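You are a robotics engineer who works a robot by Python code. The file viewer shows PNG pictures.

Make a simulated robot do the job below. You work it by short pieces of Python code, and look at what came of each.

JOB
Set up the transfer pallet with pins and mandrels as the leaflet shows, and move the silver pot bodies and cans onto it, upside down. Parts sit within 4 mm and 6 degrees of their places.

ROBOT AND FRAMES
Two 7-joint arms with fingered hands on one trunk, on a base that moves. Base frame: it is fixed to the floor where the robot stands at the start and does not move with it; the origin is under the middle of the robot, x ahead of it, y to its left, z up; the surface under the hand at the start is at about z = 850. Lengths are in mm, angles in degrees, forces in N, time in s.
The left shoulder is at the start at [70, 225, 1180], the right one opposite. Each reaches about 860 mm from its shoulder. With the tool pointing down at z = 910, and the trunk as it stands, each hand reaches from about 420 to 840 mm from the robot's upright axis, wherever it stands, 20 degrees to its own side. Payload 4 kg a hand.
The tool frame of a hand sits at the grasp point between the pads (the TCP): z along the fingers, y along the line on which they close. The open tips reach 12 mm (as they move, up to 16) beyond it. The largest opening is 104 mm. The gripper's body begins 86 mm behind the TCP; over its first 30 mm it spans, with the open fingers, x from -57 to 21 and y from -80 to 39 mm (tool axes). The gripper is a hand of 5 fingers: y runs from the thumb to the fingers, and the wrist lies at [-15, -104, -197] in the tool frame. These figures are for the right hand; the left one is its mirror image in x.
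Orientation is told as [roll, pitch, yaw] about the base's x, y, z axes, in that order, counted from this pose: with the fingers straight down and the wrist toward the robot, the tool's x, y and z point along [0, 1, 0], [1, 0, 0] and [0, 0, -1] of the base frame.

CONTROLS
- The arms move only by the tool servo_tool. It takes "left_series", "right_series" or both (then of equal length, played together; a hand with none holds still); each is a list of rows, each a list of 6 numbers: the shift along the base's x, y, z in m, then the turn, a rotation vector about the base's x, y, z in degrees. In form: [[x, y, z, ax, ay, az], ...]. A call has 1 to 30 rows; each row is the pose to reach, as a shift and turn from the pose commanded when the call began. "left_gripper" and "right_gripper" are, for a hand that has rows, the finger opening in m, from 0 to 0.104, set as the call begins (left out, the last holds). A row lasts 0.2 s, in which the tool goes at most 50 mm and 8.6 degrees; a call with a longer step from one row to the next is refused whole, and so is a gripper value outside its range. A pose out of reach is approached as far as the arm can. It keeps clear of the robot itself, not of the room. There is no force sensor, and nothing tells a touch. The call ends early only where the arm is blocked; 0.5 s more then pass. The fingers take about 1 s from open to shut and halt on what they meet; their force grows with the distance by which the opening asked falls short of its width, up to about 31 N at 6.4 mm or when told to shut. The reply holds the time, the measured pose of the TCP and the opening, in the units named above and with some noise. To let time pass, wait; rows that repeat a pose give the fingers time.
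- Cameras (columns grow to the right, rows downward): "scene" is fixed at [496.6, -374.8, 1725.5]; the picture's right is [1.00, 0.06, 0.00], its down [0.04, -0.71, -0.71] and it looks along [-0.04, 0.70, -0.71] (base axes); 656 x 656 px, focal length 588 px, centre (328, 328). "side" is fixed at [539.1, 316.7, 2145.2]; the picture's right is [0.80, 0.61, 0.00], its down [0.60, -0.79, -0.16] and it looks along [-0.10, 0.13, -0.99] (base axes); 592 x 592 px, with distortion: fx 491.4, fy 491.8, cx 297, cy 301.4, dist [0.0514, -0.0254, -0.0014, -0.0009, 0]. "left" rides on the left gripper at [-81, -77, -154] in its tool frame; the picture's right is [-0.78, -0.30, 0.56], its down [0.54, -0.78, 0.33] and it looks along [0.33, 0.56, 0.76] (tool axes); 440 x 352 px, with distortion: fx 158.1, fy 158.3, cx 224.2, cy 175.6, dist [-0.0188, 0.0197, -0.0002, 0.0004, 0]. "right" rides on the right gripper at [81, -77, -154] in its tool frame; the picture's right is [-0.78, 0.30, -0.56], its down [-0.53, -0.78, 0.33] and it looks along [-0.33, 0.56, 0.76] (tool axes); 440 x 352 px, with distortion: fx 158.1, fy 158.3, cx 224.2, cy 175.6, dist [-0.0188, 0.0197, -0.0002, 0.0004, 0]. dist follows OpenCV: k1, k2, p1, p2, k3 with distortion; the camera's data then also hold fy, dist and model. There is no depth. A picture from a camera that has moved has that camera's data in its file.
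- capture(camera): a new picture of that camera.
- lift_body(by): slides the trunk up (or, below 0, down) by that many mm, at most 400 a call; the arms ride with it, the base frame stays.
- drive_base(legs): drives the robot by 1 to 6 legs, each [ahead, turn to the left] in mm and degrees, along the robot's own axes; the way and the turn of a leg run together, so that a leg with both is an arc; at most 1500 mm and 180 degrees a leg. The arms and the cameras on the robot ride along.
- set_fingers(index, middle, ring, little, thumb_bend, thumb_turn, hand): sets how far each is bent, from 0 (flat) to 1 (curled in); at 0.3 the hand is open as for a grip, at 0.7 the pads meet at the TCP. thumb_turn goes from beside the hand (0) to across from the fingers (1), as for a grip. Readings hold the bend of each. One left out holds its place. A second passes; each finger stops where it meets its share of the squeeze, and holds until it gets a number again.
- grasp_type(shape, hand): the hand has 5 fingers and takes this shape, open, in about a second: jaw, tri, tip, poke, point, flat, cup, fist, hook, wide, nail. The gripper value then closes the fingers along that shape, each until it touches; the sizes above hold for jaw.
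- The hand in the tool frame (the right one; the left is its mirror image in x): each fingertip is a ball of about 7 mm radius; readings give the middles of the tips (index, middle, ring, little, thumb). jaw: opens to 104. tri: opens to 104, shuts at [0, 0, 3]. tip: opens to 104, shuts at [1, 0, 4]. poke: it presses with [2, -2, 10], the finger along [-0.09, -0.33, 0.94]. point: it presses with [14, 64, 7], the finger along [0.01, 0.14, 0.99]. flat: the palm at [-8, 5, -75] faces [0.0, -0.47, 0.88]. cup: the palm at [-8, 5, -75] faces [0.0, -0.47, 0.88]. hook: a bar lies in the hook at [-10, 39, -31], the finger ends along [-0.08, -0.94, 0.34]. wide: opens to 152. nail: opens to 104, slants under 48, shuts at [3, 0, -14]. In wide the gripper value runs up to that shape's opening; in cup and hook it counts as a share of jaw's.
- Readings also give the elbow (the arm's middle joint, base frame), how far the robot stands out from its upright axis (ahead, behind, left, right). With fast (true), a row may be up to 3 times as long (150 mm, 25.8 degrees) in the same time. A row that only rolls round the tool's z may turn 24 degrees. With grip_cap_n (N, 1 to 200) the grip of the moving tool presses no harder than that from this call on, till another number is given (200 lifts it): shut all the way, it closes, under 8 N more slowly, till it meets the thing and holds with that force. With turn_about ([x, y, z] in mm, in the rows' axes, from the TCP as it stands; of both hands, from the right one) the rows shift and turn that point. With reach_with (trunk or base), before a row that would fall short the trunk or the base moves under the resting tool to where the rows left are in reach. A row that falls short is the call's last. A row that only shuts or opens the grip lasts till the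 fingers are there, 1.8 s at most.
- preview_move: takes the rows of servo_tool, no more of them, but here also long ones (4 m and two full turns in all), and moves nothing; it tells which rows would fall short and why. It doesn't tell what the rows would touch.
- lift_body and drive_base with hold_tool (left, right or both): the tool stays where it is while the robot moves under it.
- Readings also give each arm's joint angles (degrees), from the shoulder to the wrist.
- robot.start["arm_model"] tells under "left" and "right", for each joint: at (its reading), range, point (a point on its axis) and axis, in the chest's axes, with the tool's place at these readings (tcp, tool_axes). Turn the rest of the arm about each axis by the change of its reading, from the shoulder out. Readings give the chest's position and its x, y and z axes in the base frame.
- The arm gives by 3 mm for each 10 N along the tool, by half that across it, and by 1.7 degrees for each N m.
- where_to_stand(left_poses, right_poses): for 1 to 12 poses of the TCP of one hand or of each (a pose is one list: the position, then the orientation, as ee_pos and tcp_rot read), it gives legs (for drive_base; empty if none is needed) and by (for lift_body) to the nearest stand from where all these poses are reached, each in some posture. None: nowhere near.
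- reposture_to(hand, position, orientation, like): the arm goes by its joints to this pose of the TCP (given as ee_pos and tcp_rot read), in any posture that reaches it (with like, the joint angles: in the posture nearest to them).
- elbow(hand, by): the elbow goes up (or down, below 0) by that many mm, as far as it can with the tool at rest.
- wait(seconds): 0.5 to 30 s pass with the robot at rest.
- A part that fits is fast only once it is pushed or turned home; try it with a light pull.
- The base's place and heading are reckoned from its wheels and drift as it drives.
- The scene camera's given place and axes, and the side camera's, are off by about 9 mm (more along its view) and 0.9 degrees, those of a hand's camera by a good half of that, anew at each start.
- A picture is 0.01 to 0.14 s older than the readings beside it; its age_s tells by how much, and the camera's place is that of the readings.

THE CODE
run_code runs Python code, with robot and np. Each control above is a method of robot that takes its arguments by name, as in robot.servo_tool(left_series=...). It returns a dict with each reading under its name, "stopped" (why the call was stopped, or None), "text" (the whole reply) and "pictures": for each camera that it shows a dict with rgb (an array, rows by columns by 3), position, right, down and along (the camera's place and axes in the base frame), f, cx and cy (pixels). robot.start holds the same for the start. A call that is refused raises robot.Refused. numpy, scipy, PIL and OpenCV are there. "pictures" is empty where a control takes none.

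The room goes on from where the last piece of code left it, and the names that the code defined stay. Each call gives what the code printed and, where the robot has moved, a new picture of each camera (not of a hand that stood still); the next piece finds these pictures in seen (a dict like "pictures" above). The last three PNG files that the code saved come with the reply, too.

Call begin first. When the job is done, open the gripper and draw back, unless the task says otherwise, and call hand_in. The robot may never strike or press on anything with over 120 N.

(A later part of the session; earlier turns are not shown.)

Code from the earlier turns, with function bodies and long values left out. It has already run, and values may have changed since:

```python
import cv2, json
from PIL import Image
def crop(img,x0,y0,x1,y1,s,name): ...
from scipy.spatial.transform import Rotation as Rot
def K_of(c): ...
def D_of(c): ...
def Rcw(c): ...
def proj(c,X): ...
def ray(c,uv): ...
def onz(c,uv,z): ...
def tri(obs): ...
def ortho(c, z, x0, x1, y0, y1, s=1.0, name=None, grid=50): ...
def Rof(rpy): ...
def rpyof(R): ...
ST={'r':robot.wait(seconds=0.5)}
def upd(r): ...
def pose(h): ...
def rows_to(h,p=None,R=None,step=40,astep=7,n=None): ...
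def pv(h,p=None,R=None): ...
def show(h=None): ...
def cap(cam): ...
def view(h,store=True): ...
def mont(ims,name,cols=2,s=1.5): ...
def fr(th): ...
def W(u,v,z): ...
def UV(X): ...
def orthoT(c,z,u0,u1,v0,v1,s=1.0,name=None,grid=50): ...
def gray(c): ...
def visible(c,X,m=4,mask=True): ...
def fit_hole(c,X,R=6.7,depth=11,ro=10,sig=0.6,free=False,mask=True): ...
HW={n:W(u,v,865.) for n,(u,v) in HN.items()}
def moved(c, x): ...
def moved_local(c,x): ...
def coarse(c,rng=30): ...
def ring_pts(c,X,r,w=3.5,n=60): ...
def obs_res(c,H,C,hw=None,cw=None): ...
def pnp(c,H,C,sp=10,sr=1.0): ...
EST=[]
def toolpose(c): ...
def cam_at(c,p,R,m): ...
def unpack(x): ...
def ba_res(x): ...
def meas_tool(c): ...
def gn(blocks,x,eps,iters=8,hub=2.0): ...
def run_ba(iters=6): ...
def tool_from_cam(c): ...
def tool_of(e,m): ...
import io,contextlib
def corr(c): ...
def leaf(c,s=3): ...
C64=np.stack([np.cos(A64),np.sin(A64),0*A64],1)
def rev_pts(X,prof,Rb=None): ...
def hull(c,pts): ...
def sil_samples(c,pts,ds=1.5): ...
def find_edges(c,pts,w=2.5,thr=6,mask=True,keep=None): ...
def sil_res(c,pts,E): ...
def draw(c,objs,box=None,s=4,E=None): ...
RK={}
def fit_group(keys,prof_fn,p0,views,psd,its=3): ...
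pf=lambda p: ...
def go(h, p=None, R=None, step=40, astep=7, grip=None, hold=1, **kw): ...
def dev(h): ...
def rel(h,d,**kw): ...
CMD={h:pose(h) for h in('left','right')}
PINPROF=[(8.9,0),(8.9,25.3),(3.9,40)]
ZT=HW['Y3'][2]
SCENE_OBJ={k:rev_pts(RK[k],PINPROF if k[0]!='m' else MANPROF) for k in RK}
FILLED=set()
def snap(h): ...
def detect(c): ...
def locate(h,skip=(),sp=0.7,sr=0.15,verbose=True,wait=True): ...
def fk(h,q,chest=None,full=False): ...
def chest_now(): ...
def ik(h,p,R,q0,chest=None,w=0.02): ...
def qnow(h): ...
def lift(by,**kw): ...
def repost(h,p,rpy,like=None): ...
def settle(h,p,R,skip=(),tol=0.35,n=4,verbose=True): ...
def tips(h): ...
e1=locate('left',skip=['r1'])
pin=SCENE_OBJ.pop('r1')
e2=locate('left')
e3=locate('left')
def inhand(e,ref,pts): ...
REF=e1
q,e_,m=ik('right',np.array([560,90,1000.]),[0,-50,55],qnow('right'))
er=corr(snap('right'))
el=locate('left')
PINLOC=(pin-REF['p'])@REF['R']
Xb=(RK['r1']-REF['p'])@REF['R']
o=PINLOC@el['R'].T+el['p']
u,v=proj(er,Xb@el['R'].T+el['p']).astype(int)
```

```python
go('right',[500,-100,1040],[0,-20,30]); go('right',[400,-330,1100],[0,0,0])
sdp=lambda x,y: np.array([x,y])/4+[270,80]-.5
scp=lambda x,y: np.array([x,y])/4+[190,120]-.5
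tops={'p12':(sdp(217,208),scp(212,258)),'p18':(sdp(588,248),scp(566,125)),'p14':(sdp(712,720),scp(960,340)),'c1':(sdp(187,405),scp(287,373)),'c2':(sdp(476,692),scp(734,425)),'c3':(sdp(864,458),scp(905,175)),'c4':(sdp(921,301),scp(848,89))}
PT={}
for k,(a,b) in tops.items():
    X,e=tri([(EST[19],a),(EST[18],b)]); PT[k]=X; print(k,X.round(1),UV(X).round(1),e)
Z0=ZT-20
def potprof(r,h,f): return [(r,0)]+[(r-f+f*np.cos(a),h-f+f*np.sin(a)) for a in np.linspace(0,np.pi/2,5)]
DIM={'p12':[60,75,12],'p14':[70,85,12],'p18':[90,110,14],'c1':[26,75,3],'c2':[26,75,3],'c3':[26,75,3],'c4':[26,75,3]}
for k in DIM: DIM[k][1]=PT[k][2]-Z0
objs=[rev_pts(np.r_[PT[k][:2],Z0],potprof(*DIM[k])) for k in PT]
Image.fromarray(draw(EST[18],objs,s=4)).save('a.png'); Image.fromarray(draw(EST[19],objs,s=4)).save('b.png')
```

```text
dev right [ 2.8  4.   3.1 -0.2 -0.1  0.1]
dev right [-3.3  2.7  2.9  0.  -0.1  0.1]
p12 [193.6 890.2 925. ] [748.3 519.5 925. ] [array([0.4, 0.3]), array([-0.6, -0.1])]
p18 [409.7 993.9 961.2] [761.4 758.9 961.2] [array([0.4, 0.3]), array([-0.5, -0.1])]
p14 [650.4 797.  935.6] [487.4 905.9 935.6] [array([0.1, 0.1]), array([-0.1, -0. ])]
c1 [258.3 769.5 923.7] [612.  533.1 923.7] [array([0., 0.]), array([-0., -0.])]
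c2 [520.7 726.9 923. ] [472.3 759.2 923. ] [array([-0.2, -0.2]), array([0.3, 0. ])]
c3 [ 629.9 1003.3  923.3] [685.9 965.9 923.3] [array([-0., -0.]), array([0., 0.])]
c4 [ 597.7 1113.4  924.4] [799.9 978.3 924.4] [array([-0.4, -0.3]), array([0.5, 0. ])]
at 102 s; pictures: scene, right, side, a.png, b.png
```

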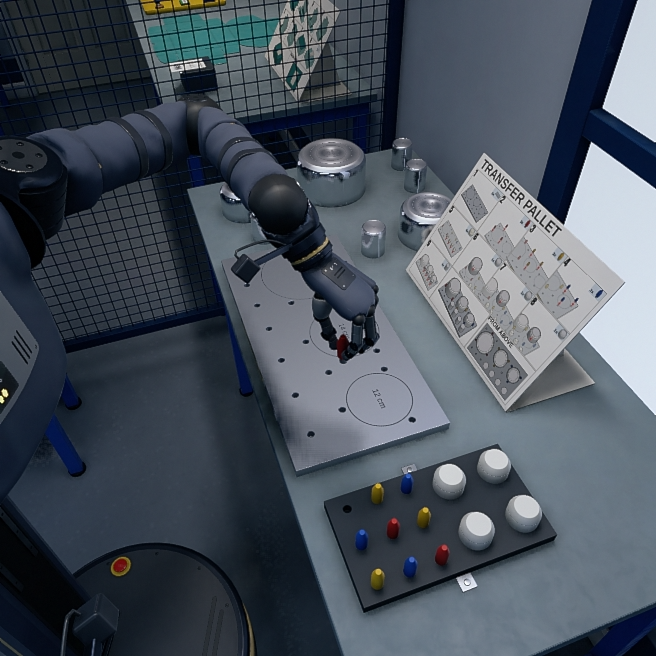

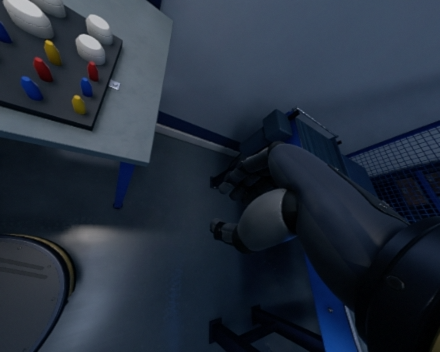

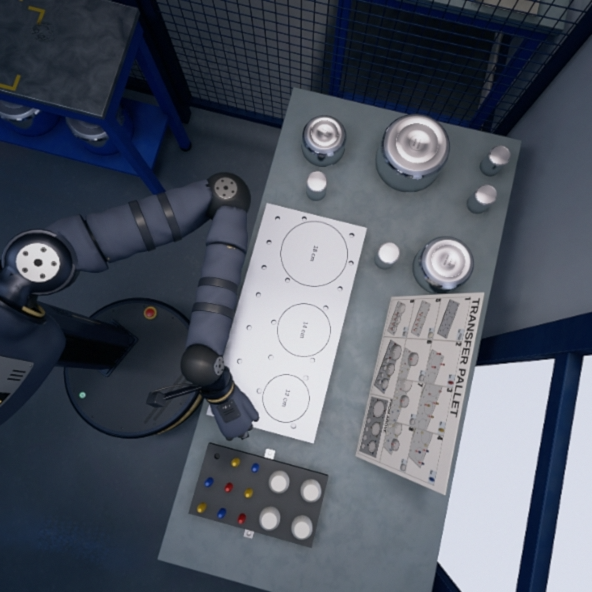

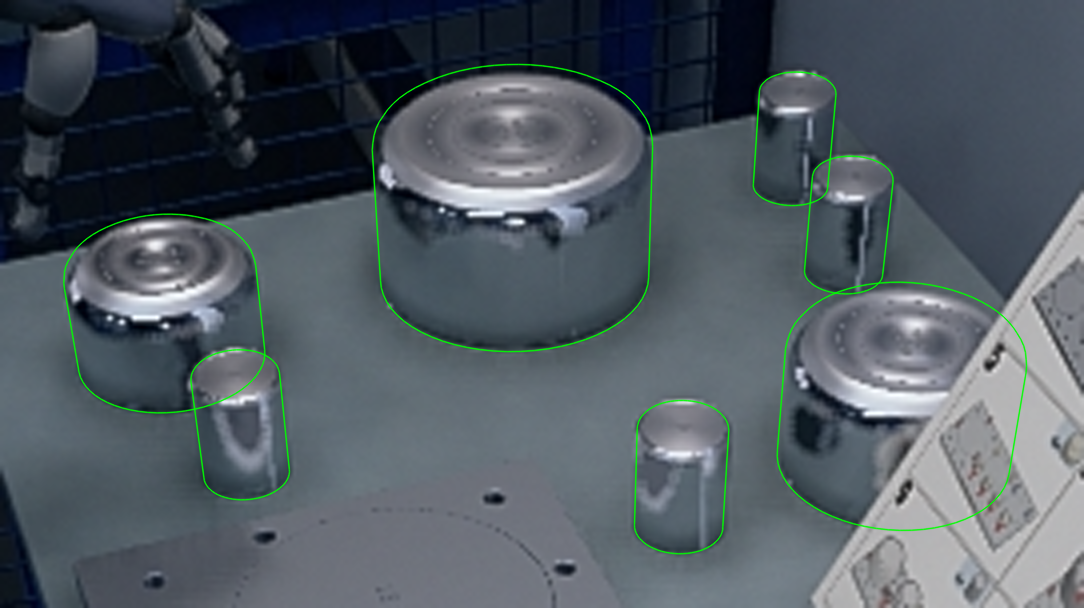

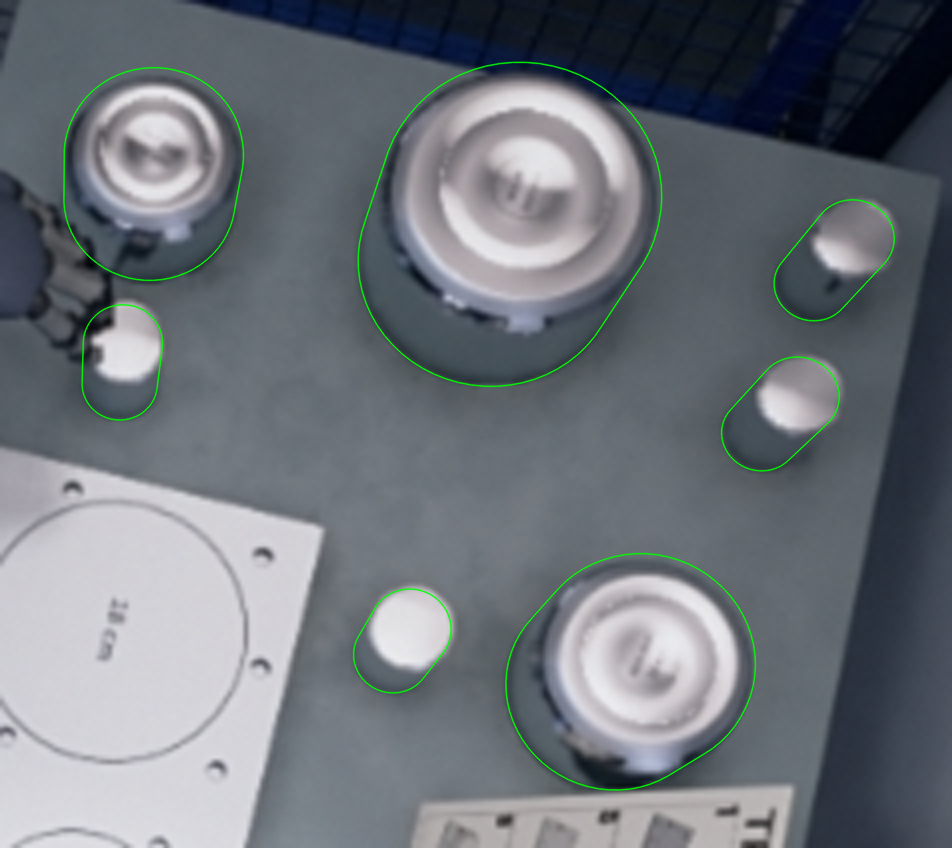

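```python
SPIG=[(6,0),(6,-14)]
def held_pose(x,base,Rb):
    # x: shift of the grip point (tool x,y), tilt about tool x,y; turns about the grip level
    Rt=Rot.from_rotvec([x[2],x[3],0]).as_matrix(); g=np.array([0,0,3.])
    return Rt@(base-g)+g+[x[0],x[1],x[4]],Rt@Rb
def fit_held(e,base,Rb,prof,x0=None,sd=(1,1,.05,.05,.3),w=1.5,spig=True):
    x=np.zeros(5) if x0 is None else x0.copy()
    def parts(x):
        b,Rr=held_pose(x,base,Rb); X=e['R']@b+e['p']; Rw=e['R']@Rr
        return rev_pts(X,prof,Rw),rev_pts(X,SPIG,Rw)
    for it in range(3):
        o,sp=parts(x); V,eq=hull(e,o)
        E=find_edges(e,o,w=w,mask=False,thr=10)
        E2=find_edges(e,sp,w=w,mask=False,thr=15,keep=lambda Pp,N:(Pp@eq[:,:2].T+eq[:,2]).max(1)>1.2) if spig else np.zeros((0,2))
        f=lambda x:np.r_[sil_res(e,parts(x)[0],E)/0.3,sil_res(e,parts(x)[1],E2)/0.3,x/np.array(sd)]
        with contextlib.redirect_stdout(io.StringIO()): x,s_=gn([(f,list(range(5)))],x,np.array([1e-2,1e-2,1e-4,1e-4,1e-2]),5,hub=0.7)
    b,Rr=held_pose(x,base,Rb); tip=b+Rr@[0,0,-14]
    return x,tip,parts(x),np.r_[E,E2]
HB=(RK['r1']-REF['p'])@REF['R']; HR=REF['R'].T
for e in (e1,e2,e3,el):
    x,tip,pp,E=fit_held(e,HB,HR,PINPROF,spig=e is not e1); print(x[[0,1,4]].round(2),np.degrees(x[2:4]).round(1),tip.round(2))
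go('left',[456,660,1000],[0,0,-10]); show('left')
go('left',HW['R1']+[0,0,45],step=20)
e=locate('left'); x,tip,pp,E=fit_held(e,HB,HR,PINPROF); print(x[[0,1,4]].round(2),np.degrees(x[2:4]).round(1),tip.round(2),'tip-hole',(e['R']@tip+e['p']-HW['R1']).round(2))
Image.fromarray(draw(e,list(pp)+[HW['R1']+C64*6.7],box=(200,170,280,245),s=12,E=E)).save('a.png')
```

```text
[1.3  0.43 0.06] [-0.1  0.4] [ 1.61  0.4  31.89]
[1.17 0.19 0.03] [0.2 1. ] [ 1.77  0.06 31.85]
[1.53 0.1  0.07] [-0.3  0.7] [ 2.01  0.22 31.89]
[ 1.99 -0.19  0.01] [-0.9  1.1] [ 2.67  0.19 31.82]
left [456.2, 659.0, 1001.5] [0.4, -0.2, -10.1] gap 10.1 q [49.9, 87.8, -73.0, 65.5, 129.9, -40.5, -53.3] elb [97.9, 555.3, 1310.0]
loc left [455.6 658.5 916.1] [  0.2  -0.1 -10.2] vs read [-0.3 -1.3 -1.1] sd [0.23 0.12 0.28] n 3 53 0 vs cmd [-0.6 -2.   0.3]
[ 1.34 -0.52 -0.  ] [-1.  -1.8] [ 0.54 -0.05 31.81] tip-hole [-0.47 -1.34 13.53]
at 107 s; pictures: scene, left, side, a.png
```

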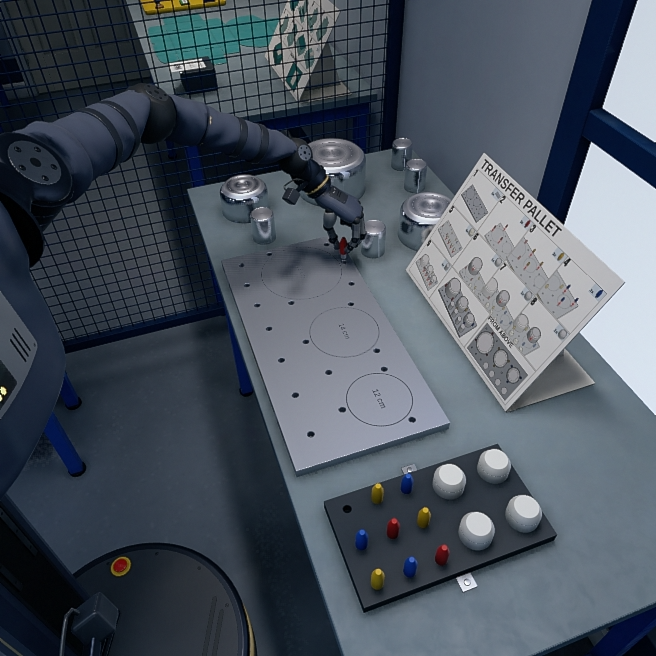

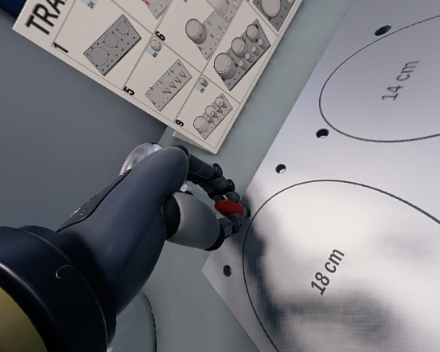

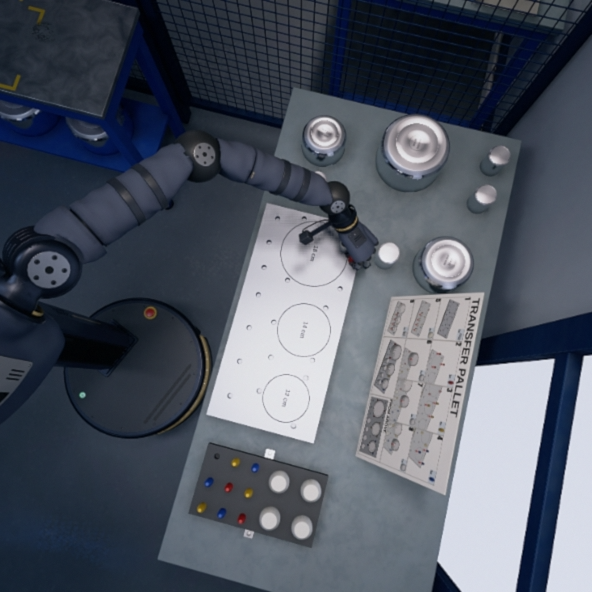

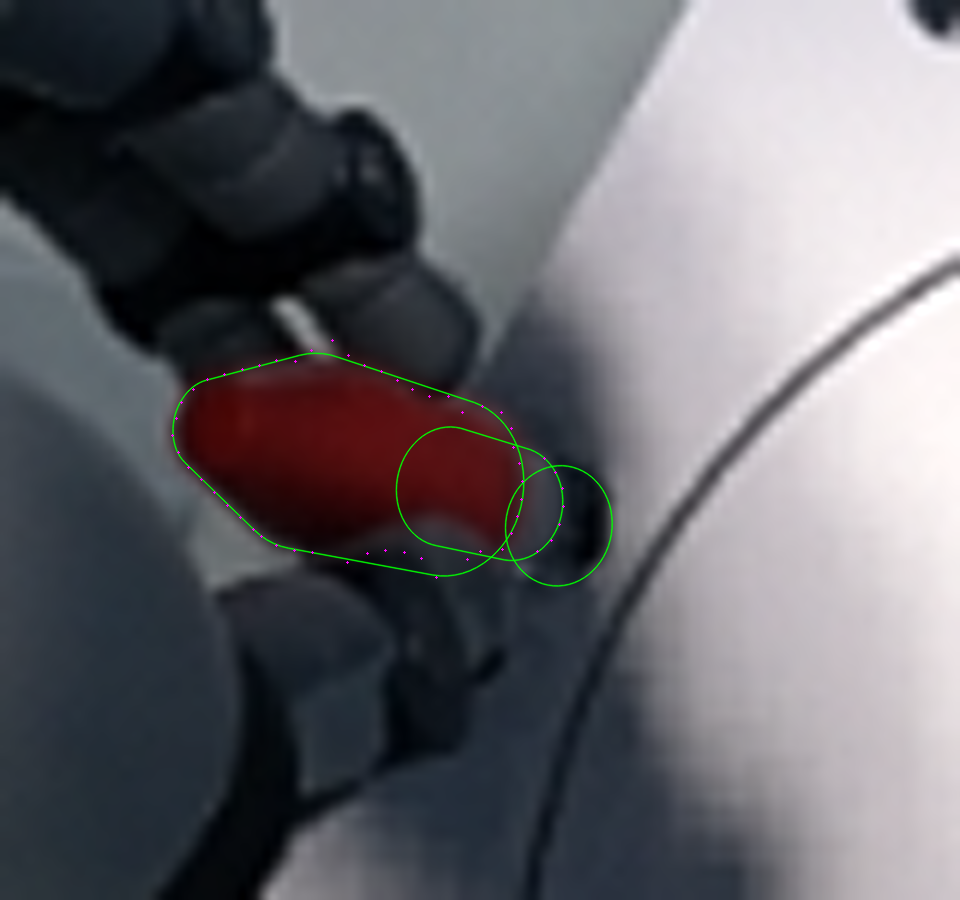

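```python
def aim(h,X,tip,R,tol=0.3,n=5,verbose=True):
    if np.ndim(R)==1: R=Rof(R)
    for i in range(n):
        e=locate(h,verbose=False); d=X-(e['R']@tip+e['p']); dr=Rot.from_matrix(R@e['R'].T)
        if verbose: print(' aim err',(-d).round(2),'rot',dr.as_rotvec(degrees=True).round(1),'vs cmd',(e['p']-CMD[h][0]).round(1))
        if (np.linalg.norm(d[:2])<tol and abs(d[2])<1) or i==n-1: break
        if np.degrees(dr.magnitude())>0.8: go(h,CMD[h][0]+d,dr.as_matrix()@CMD[h][1])
        else: go(h,CMD[h][0]+d*(1 if i==0 else 0.8))
    return e
TIP=np.array([0.5,0,31.8])
rel('left',[0,0,-8],step=5)
e=aim('left',HW['R1']+[0,0,3],TIP,[0,0,-10])
ims=[]
def pinpic(e,n): 
    b,Rr=HB,HR; X=e['R']@b+e['p']; Rw=e['R']@Rr
    return draw(e,[rev_pts(X,PINPROF,Rw),HW[n]+C64*6.7],box=(205,180,265,235),s=7)
ims.append(pinpic(e,'R1'))
for k in range(2):
    rel('left',[0,0,-3.5],step=2); e=locate('left'); print('tip-hole',(e['R']@TIP+e['p']-HW['R1']).round(2)); tips('left'); ims.append(pinpic(e,'R1'))
mont(ims,'a.png',3,1)
```

```text
aim err [-0.67  0.42  2.31] rot [-0.2  0.1  0.1] vs cmd [-0.8 -0.2  0.1]
 aim err [ 0.2  -0.18 -0.83] rot [-0.2  0.1  0.2] vs cmd [-0.6 -0.4 -0.7]
loc left [456.5 659.2 901.3] [  0.2  -0.1 -10.2] vs read [-0.3  0.   0.2] sd [0.21 0.11 0.27] n 2 47 0 vs cmd [-0.4 -0.9 -0.6]
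tip-hole [ 0.45 -0.73 -1.25]
gap 10.6 [[-7.4, 9.0, 3.0], [8.9, 10.0, 3.3], [25.4, -4.3, -65.1], [37.2, -4.8, -70.7], [0.6, -14.6, 3.0]]
loc left [456.5 659.5 898.3] [  0.2  -0.1 -10.2] vs read [-1. -0.  0.] sd [0.22 0.11 0.27] n 2 46 0 vs cmd [-0.3 -0.5 -0.1]
tip-hole [ 0.49 -0.37 -4.25]
gap 11.2 [[-7.7, 10.2, 2.8], [9.3, 9.8, 2.7], [25.4, -4.3, -65.1], [37.2, -4.8, -70.7], [0.6, -14.6, 3.0]]
at 112 s; pictures: scene, left, side, a.png
```

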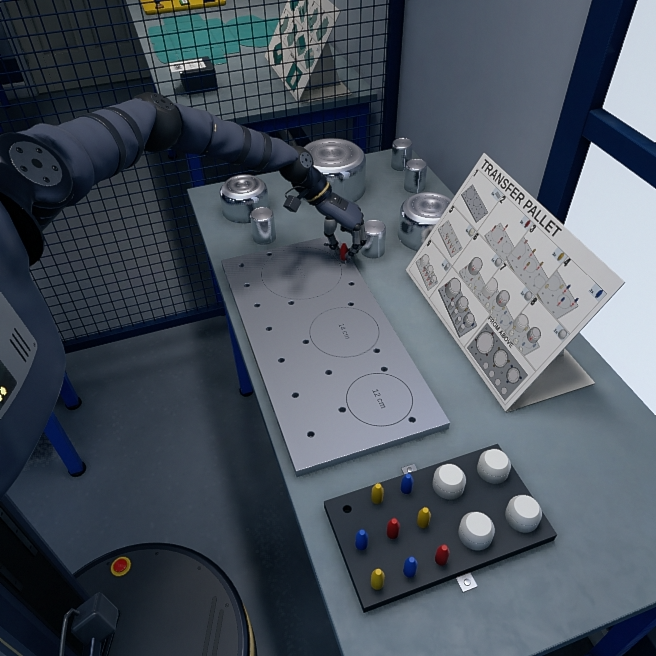

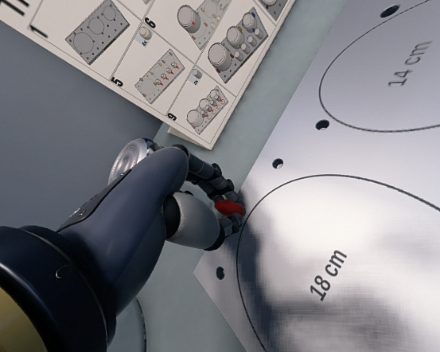

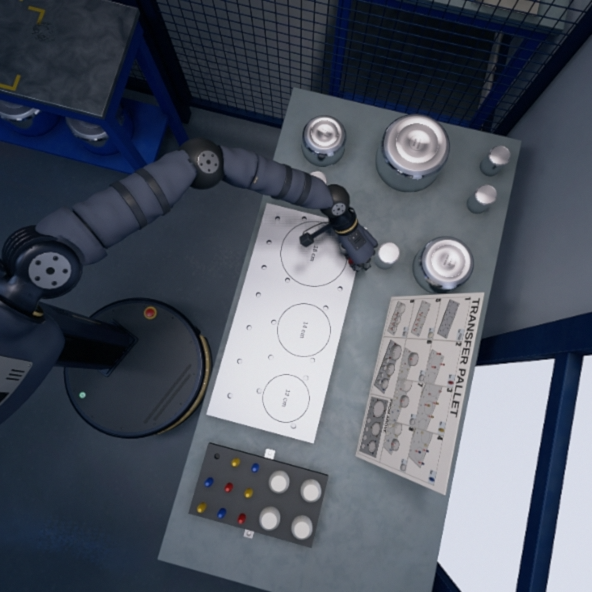

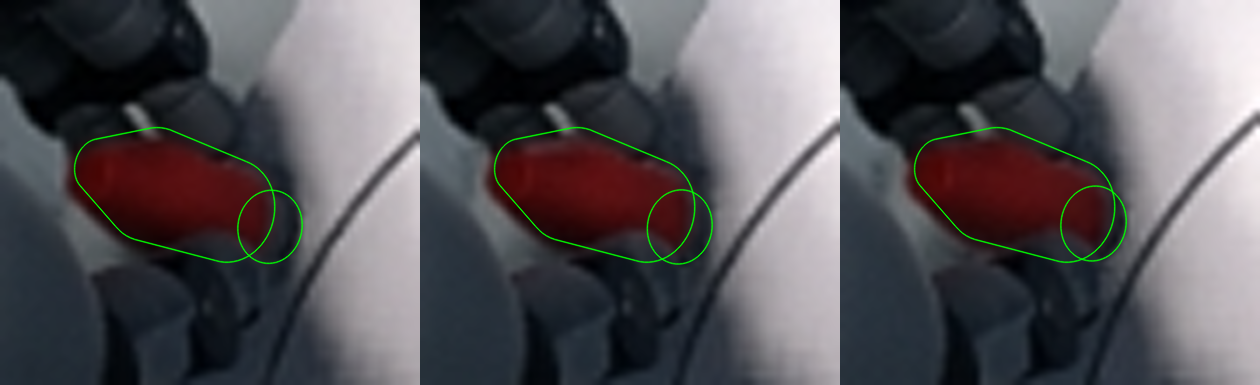

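```python
ims=[]
for dz in (4,4,3):
    rel('left',[0,0,-dz],step=2); e=locate('left'); print('tip-hole',(e['R']@TIP+e['p']-HW['R1']).round(2)); ims.append(pinpic(e,'R1'))
mont(ims,'a.png',3,1)
```

```text
loc left [456.7 659.5 893. ] [  0.1  -0.1 -10.2] vs read [-0.8 -0.3  0.4] sd [0.22 0.11 0.29] n 2 44 0 vs cmd [-0.1 -0.5 -1.4]
tip-hole [ 0.7  -0.38 -9.53]
loc left [456.9 660.  889. ] [  0.1  -0.1 -10.2] vs read [-1.  -0.7  0.1] sd [0.22 0.11 0.3 ] n 2 43 0 vs cmd [ 0.  -0.1 -1.5]
tip-hole [  0.85   0.08 -13.6 ]
loc left [456.4 660.1 888. ] [  0.3  -0.2 -10.1] vs read [-0.9 -0.5 -0.2] sd [0.22 0.11 0.3 ] n 2 43 0 vs cmd [-0.5  0.   0.5]
tip-hole [  0.46   0.24 -14.63]
at 116 s; pictures: scene, left, side, a.png
```

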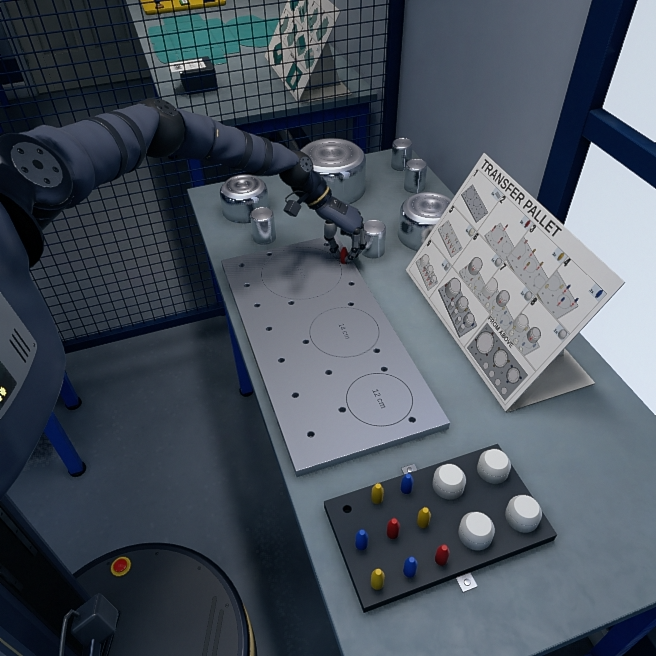

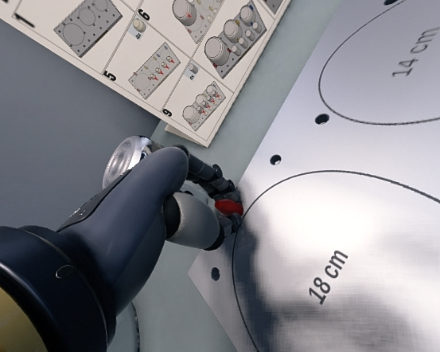

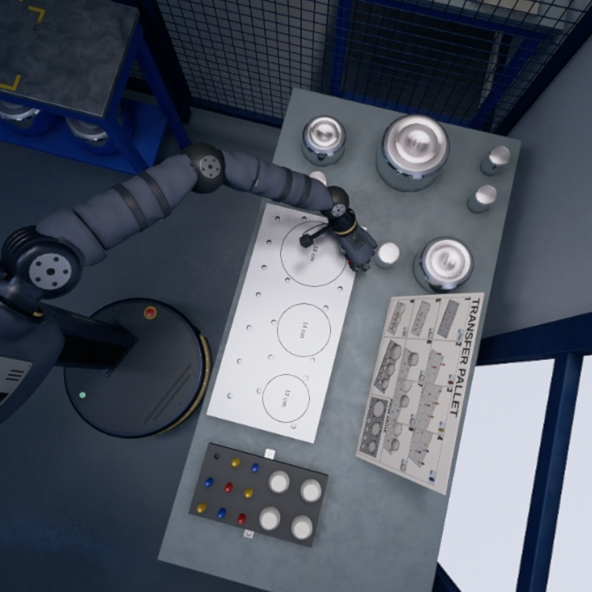

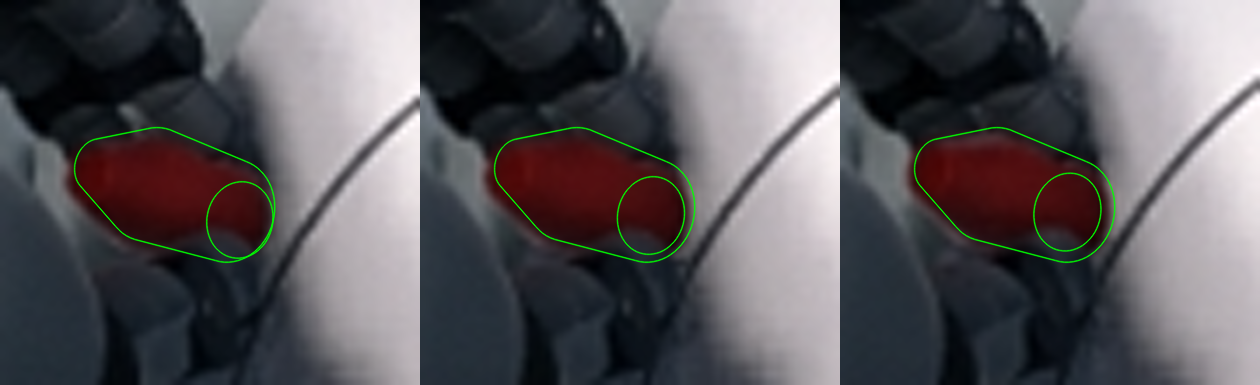

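```python
rel('left',[0,0,-2],step=2); e=locate('left')
rel('left',[0,0,2],step=2)
go('left',grip=34,hold=5); tips('left')
rel('left',[0,0,60],step=15)
def check_placed(h,n,prof,e=None,s=7):
    FILLED.add(n)
    if e is None: e=locate(h,skip=[n])
    x=np.zeros(3); X=HW[n]+[0,0,0.4]
    for it in range(2):
        E=find_edges(e,rev_pts(X+x,prof),w=2,mask=False,thr=10)
        f=lambda x:np.r_[sil_res(e,rev_pts(X+x,prof),E)/0.3,x/[0.7,0.7,5]]
        with contextlib.redirect_stdout(io.StringIO()): x,s_=gn([(f,[0,1,2])],x,np.full(3,1e-2),5,hub=0.7)
    print('placed',n,'offset',x.round(1))
    SCENE_OBJ[n]=rev_pts(X,prof)
    return draw(e,[SCENE_OBJ[n]],s=s)
im=check_placed('left','R1',PINPROF)
c=corr(dict(cap('scene'),cam='scene'))
mont([im,draw(c,[SCENE_OBJ['R1']],s=9)],'a.png',2,1)
```

```text
loc left [456.5 659.7 887.5] [  0.3  -0.4 -10.1] vs read [-0.9 -0.5  0. ] sd [0.22 0.1  0.3 ] n 2 43 0 vs cmd [-0.3 -0.3  2.1]
gap 34.2 [[-9.1, 23.2, 3.7], [8.8, 24.4, 4.4], [24.9, -6.9, -56.0], [35.6, -8.6, -61.8], [1.1, -24.7, 2.4]]
loc left [457.3 658.6 948.1] [  0.2  -0.2 -10.2] vs read [-0.7 -1.1 -0.8] sd [0.26 0.16 0.29] n 3 56 0 vs cmd [ 0.5 -1.4  0.7]
placed R1 offset [-0.   0.6 -0.1]
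at 122 s; pictures: scene, left, side, a.png
```

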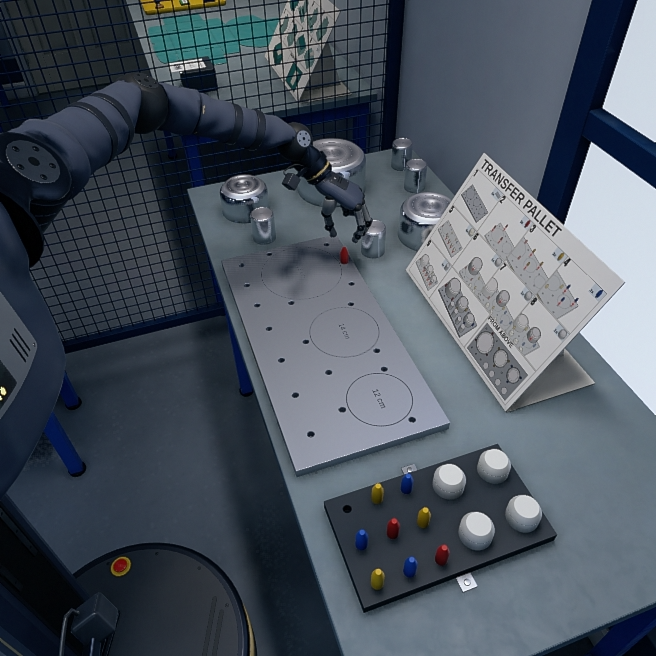

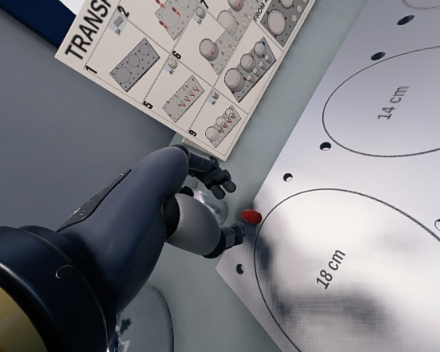

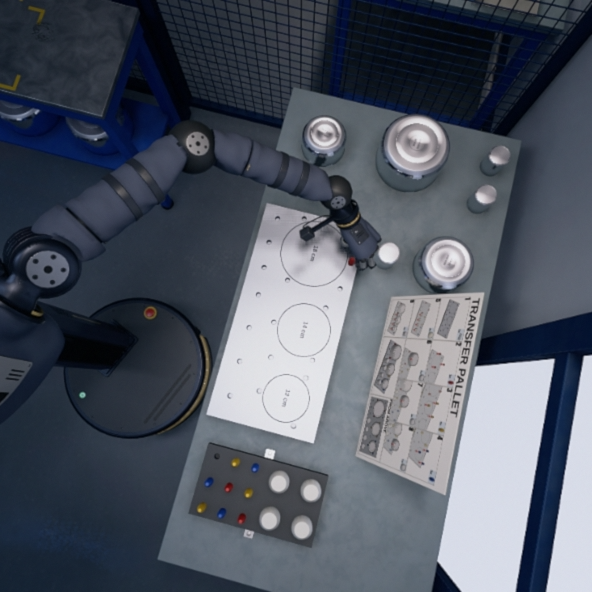

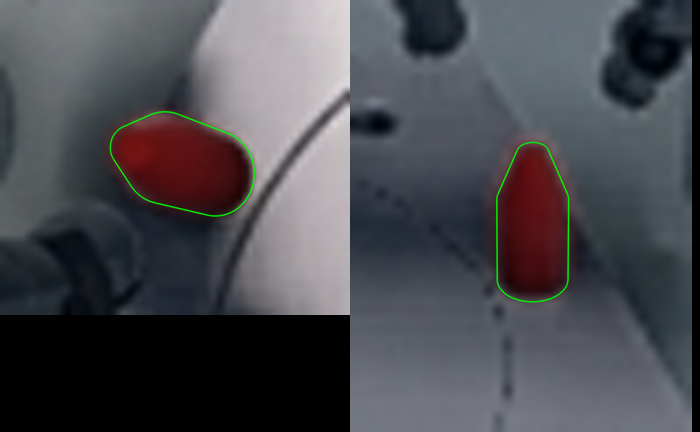

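```python
def elbow(h,by):
    r=upd(robot.elbow(hand=h,by=by)); return r
def pick(k,yaw=-28,gz=18,op=34,force=18,prof=PINPROF,h='left'):
    global REF,HB,HR
    G=RK[k]+[0,0,gz]
    go(h,G+[0,0,100],[0,0,yaw],grip=op); show(h)
    go(h,G+[0,0,42],step=20)
    e=aim(h,G+[0,0,42],np.zeros(3),[0,0,yaw],tol=0.8,n=3)
    rel(h,[0,0,-42],step=12)
    SCENE_OBJ.pop(k,None)
    e=aim(h,G,np.zeros(3),[0,0,yaw],tol=0.6,n=4)
    go(h,grip=0,hold=6,grip_cap_n=force); tips(h)
    REF=locate(h); HB=(RK[k]-REF['p'])@REF['R']; HR=REF['R'].T; print('base in tool',HB.round(2))
    rel(h,[0,0,22],step=4)
    rel(h,[0,0,50],step=15); tips(h)
    e=locate(h)
    bx=(200,170,270,245) if prof is PINPROF else (190,160,290,260)
    return [draw(c,[rev_pts(c['R']@HB+c['p'],prof,c['R']@HR)],box=bx,s=6 if prof is PINPROF else 4.5) for c in(REF,e)]
rel('left',[0,0,60]); show('left')
elbow('left',-100); show('left'); print(dev('left'))
go('left',[500,300,1000],[0,0,-20]); show('left')
ims=pick('r2'); mont(ims,'a.png',2,1)
```

```text
left [458.9, 658.9, 1006.5] [0.2, -0.2, -10.0] gap 34.2 q [49.9, 87.3, -72.0, 65.0, 128.6, -41.4, -52.4] elb [98.1, 554.9, 1312.3]
left [458.7, 658.9, 1006.6] [0.2, -0.2, -10.0] gap 34.2 q [-0.1, 69.3, 9.8, 64.9, 91.7, -60.6, -43.4] elb [90.3, 532.8, 1213.8]
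[ 1.9 -1.1 -0.9  0.2 -0.2  0. ]
left [499.5, 301.5, 999.2] [-0.1, -0.2, -19.8] gap 34.2 q [13.0, 54.4, -17.1, 114.3, 50.7, -65.9, 11.2] elb [134.6, 487.2, 1140.4]
left [550.8, 22.9, 989.2] [0.2, -0.1, -28.1] gap 34.2 q [36.4, 15.8, -44.2, 99.8, 24.9, -79.1, 20.7] elb [274.4, 300.9, 1076.9]
 aim err [ 0.14 -0.49 -0.11] rot [-0.   0.   0.3] vs cmd [ 0.1 -0.5 -0.1]
 aim err [-0.34  1.26  0.26] rot [-0.1  0.1  0.2] vs cmd [-0.3  1.3  0.3]
 aim err [-0.11 -0.53 -0.72] rot [-0.   0.1  0.2] vs cmd [-0.5  0.7 -0.5]
gap 10.5 [[-8.3, 11.1, 4.1], [8.6, 11.4, 3.7], [24.7, -5.5, -65.7], [36.7, -5.6, -70.4], [-1.3, -13.3, 3.2]]
loc left [552.4  23.7 888.6] [  0.1  -0.1 -28.2] vs read [-0.2  0.9 -0.3] sd [0.11 0.06 0.21] n 0 9 3 vs cmd [-0.2  0.6 -0.3]
base in tool [ 0.5  -0.42 17.45]
gap 10.8 [[-8.3, 11.1, 4.1], [8.6, 11.4, 3.7], [24.9, -4.5, -65.9], [37.2, -5.9, -71.0], [-0.3, -13.6, 2.0]]
loc left [554.3  22.5 960.5] [  0.2   0.  -28.2] vs read [-0.2  0.5 -0.2] sd [0.22 0.16 0.32] n 1 20 4 vs cmd [ 1.7 -0.6 -0.4]
at 141 s; pictures: scene, left, side, a.png
```

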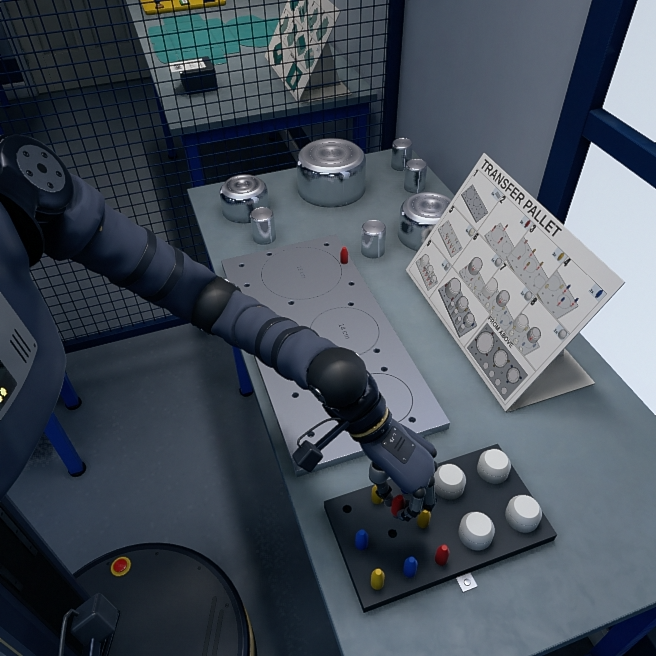

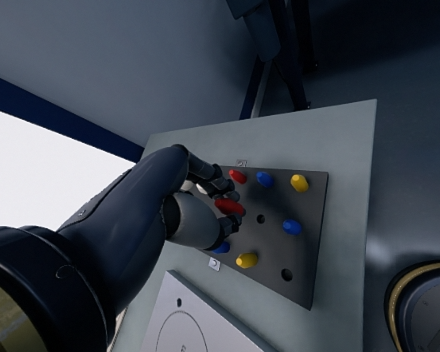

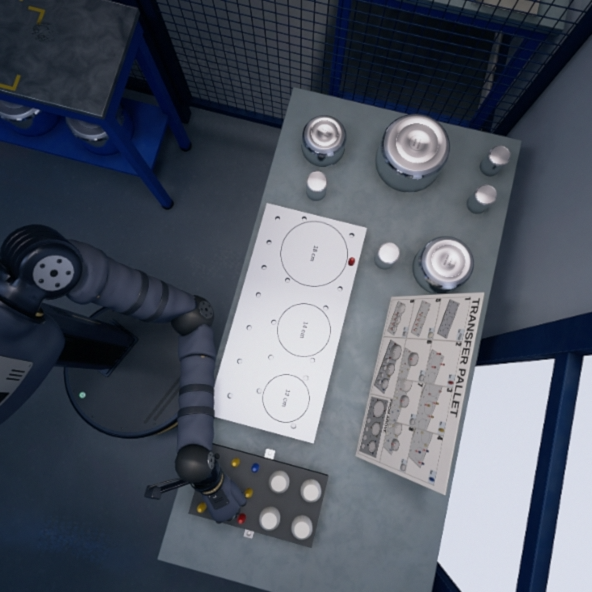

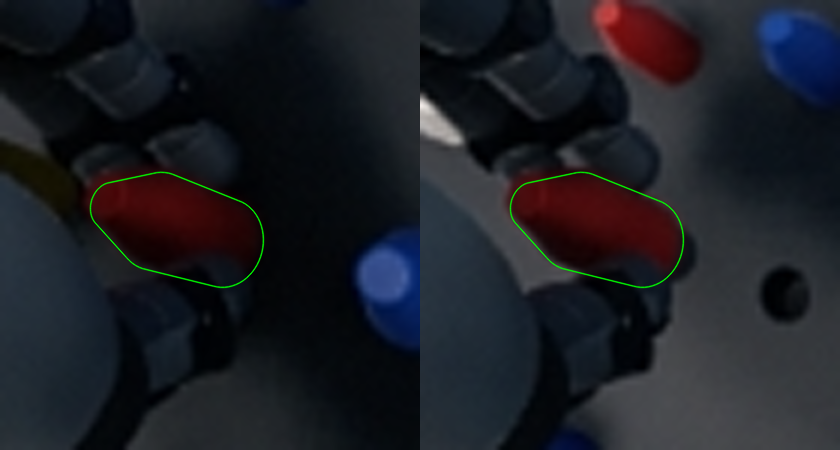

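```python
def blob(e,prof=PINPROF):
    V,_=hull(e,rev_pts(e['R']@HB+e['p'],prof,e['R']@HR)); M=np.zeros(e['rgb'].shape[:2],np.uint8); cv2.fillPoly(M,[V.round().astype(np.int32)],1); M=cv2.dilate(M,np.ones((9,9)))
    I=e['rgb'].astype(float); sat=(I.max(2)-I.min(2))/(I.max(2)+15); w=np.clip((sat-0.42)/0.15,0,1)*M
    ys,xs=np.mgrid[:M.shape[0],:M.shape[1]]; s=w.sum(); m=np.array([(w*xs).sum(),(w*ys).sum()])/s
    C=np.cov(np.stack([xs[w>0],ys[w>0]]),aweights=w[w>0]); return np.r_[m,np.degrees(0.5*np.arctan2(2*C[0,1],C[0,0]-C[1,1])),s]
def hpic(e,n,prof=PINPROF):
    bx=(205,180,265,235) if prof is PINPROF else (190,160,290,255)
    return draw(e,[rev_pts(e['R']@HB+e['p'],prof,e['R']@HR),HW[n]+C64*6.7],box=bx,s=5.4 if prof is PINPROF else 3.3)
def carry(n,yaw,h='left',z=985):
    p=CMD[h][0]; go(h,[p[0],p[1],max(z,p[2])]); go(h,np.r_[HW[n][:2],z],[0,0,yaw]); show(h)
    go(h,HW[n]+[0,0,HB[2]+14+10],step=20)
def insert(n,yaw,off=(0.3,0),h='left',prof=PINPROF):
    tip=HB+HR@[0,0,-14]+np.r_[off,0]
    e=aim(h,HW[n]+[0,0,2.5],tip,[0,0,yaw],n=6); ims=[hpic(e,n,prof)]; b0=blob(e,prof); z0=(e['p']-CMD[h][0])[2]; print('blob',b0.round(1))
    ok=True
    for dz in(5,3,4,4,3):
        rel(h,[0,0,-dz],step=2); e=locate(h,verbose=False); t=e['R']@tip+e['p']-HW[n]; give=(e['p']-CMD[h][0])[2]-z0; db=blob(e,prof)-b0
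        print(' tip-hole',t.round(1),'give',round(give,1),'blob',db.round(1))
        if len(ims)<4 and dz!=4 or dz==3: ims.append(hpic(e,n,prof))
        if t[2]>-11 and (give>2.6 or (prof is PINPROF and np.linalg.norm(db[:2])>1.3)): ok=False; print('NOT IN?'); ims.append(hpic(e,n,prof)); break
    return ok,ims
def release(n,h='left',prof=PINPROF,op=34):
    rel(h,[0,0,1],step=2); go(h,grip=op,hold=5); rel(h,[0,0,60],step=15)
    im=check_placed(h,n,prof,s=6 if prof is PINPROF else 4); rel(h,[0,0,40]); return im
carry('R2',5)
ok,ims=insert('R2',5)
if ok: ims.append(release('R2'))
mont(ims,'a.png',4,1)
```

```text
left [282.4, 682.8, 983.5] [0.1, 0.0, 5.0] gap 10.5 q [-44.8, 50.5, 57.1, 85.4, 83.7, -61.2, -36.5] elb [-62.4, 486.7, 1178.1]
 aim err [-0.9   0.63  6.66] rot [-0.2 -0.  -0.1] vs cmd [-0.4 -0.2 -0.8]
 aim err [-0.62 -1.01  1.03] rot [-0.2 -0.  -0.1] vs cmd [-1.  -1.2  0.2]
 aim err [ 0.19  0.14 -0.76] rot [-0.3 -0.  -0.1] vs cmd [-0.7 -0.9 -0.8]
blob [228.3 205.8  12.8 270.1]
 tip-hole [ 0.3 -0.1 -3.3] give -0.0 blob [ 0.1 -0.   0.9 -6.2]
 tip-hole [ 0.5  0.2 -6.1] give 0.1 blob [-0.1  0.1  1.5  6.8]
 tip-hole [ -0.2   0.3 -10.2] give 0.1 blob [-0.1 -0.   0.7 -1.2]
 tip-hole [ -0.1   0.6 -13.7] give 0.5 blob [-0.3  0.3 -1.4  2.9]
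 tip-hole [  0.3   0.8 -14.5] give 2.7 blob [-0.3 -0.2  0.1 -0. ]
loc left [285.1 682.9 946.2] [0.2 0.  5.1] vs read [-0.7 -0.9  0.1] sd [0.14 0.17 0.29] n 6 76 1 vs cmd [ 1.  -0.4 -0.5]
placed R2 offset [0.1 0.3 0.1]
at 162 s; pictures: scene, left, side, a.png
```

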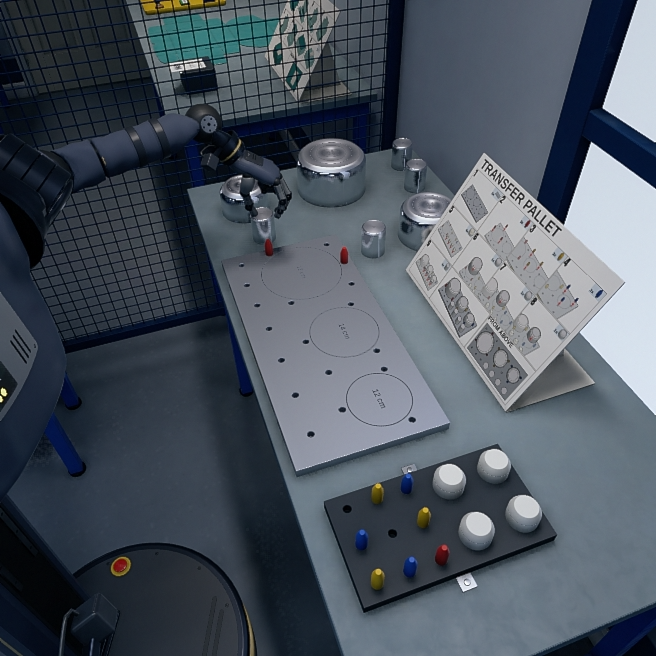

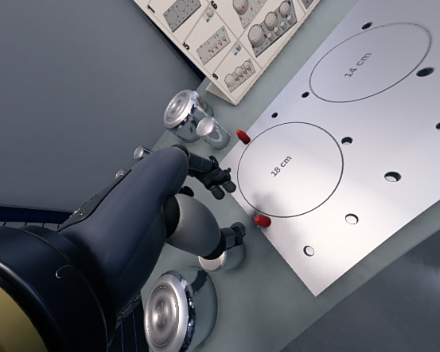

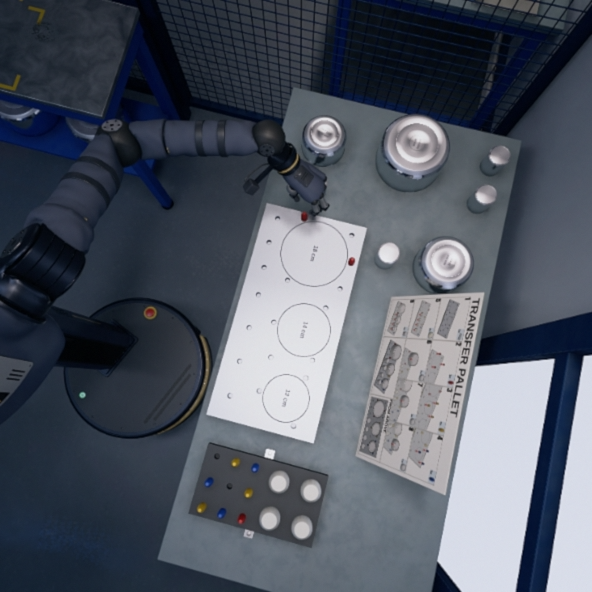

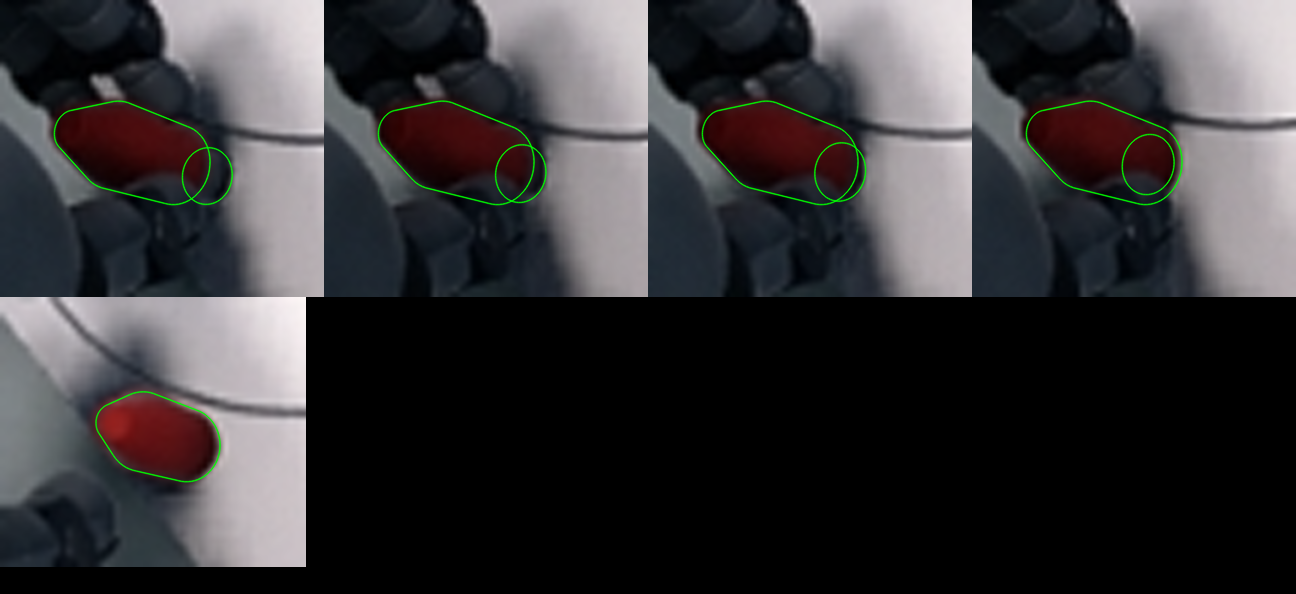

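```python
def to_rack(h='left'):
    go(h,[500,300,1000],[0,0,-20]); 
    z=ST['r'][h+'_elbow'][2]
    if abs(z-1160)>25: elbow(h,1160-z)
def do_pin(k,n,yaw,py=-28):
    to_rack(); ims=pick(k,py)
    carry(n,yaw); ok,im2=insert(n,yaw)
    if ok: im2.append(release(n))
    mont([cv2.resize(i,None,fx=.7,fy=.7) for i in ims]+im2,'a.png',4,1); return ok
do_pin('r3','R3',-10)
```

```text
left [621.9, -12.6, 986.9] [0.2, -0.1, -27.8] gap 36.3 q [46.0, 7.5, -46.0, 79.7, 26.3, -72.4, 17.6] elb [316.6, 251.9, 1104.2]
dev left [-2.  -2.6 -1.7  0.1 -0.3  0.2]
 aim err [-1.86 -1.96 -1.46] rot [-0.3  0.3 -0.2] vs cmd [-1.9 -2.  -1.5]
 aim err [ 0.58  0.29 -0.24] rot [-0.3  0.3 -0.2] vs cmd [-1.3 -1.7 -1.7]
 aim err [3.98 2.17 0.56] rot [-0.1  0.2  0.2] vs cmd [ 2.1  0.2 -0.9]
 aim err [-0.04  0.44  0.97] rot [-0.4  0.1 -0.2] vs cmd [2.1 0.6 0.1]
gap 10.4 [[-8.6, 9.9, 4.6], [7.9, 9.5, 3.7], [25.3, -6.8, -63.8], [35.8, -5.9, -69.6], [-0.4, -14.0, 1.6]]
loc left [621.5 -11.7 890.3] [  0.4   0.1 -27.8] vs read [0.3 0.6 0.6] sd [0.05 0.07 0.25] n 0 0 3 vs cmd [2.2 0.5 0.2]
base in tool [-0.37  0.12 19.07]
gap 9.4 [[-8.6, 9.9, 4.6], [9.1, 10.4, 3.5], [25.3, -3.8, -64.2], [36.4, -6.0, -70.2], [-0.4, -14.0, 1.6]]
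loc left [619.4 -12.2 960.5] [  0.3  -0.2 -27.8] vs read [ 0.7  0.7 -1.1] sd [0.18 0.18 0.32] n 0 0 5 vs cmd [ 0.1 -0.  -1.6]
left [351.6, 524.0, 984.2] [0.2, 0.0, -10.2] gap 8.0 q [-48.3, 54.6, 44.5, 109.1, 77.8, -53.9, -21.1] elb [-50.3, 501.0, 1193.9]
 aim err [1.99 0.73 7.45] rot [-0.2 -0.2  0.3] vs cmd [ 2.   0.8 -0.1]
 aim err [-0.93 -0.57  0.73] rot [-0.2 -0.2  0.3] vs cmd [1.1 0.3 0.7]
 aim err [-0.91  0.57  0.13] rot [-0.2 -0.2  0.3] vs cmd [0.3 0.9 0.7]
 aim err [-0.79 -0.39  0.05] rot [-0.2 -0.2  0.3] vs cmd [-0.3  0.4  0.7]
 aim err [ 0.15 -0.22 -0.17] rot [-0.2 -0.2  0.3] vs cmd [0.  0.3 0.5]
blob [229.3 207.1  10.4 264.5]
 tip-hole [ 0.4 -0.5 -3.1] give -0.4 blob [ 0.1  0.  -0.2 -3.8]
 tip-hole [ 0.  -0.5 -5.1] give 0.6 blob [-0.1  0.4  0.3  6.8]
 tip-hole [-0.3 -0.4 -9.4] give 0.2 blob [ 0.1  0.2  0.1 -1.9]
 tip-hole [  0.3  -0.7 -13. ] give 0.7 blob [-0.2  0.1 -1.6 -1. ]
dev left [ 0.9  0.4  4.3  0.4 -0.2 -0.2]
 tip-hole [  1.   -1.1 -13.6] give 3.0 blob [ 0.1  0.2  0.9 -7.6]
loc left [349.  520.  945.5] [ -0.   -0.1 -10.2] vs read [-0.3 -0.3  0.7] sd [0.1  0.12 0.11] n 10 120 1 vs cmd [-1.  -1.1 -2.2]
placed R3 offset [ 0.5  0.5 -1.9]
dev left [-1.5  0.5 -3.9 -0.  -0.1 -0.2]
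at 202 s; pictures: scene, left, side, a.png
```

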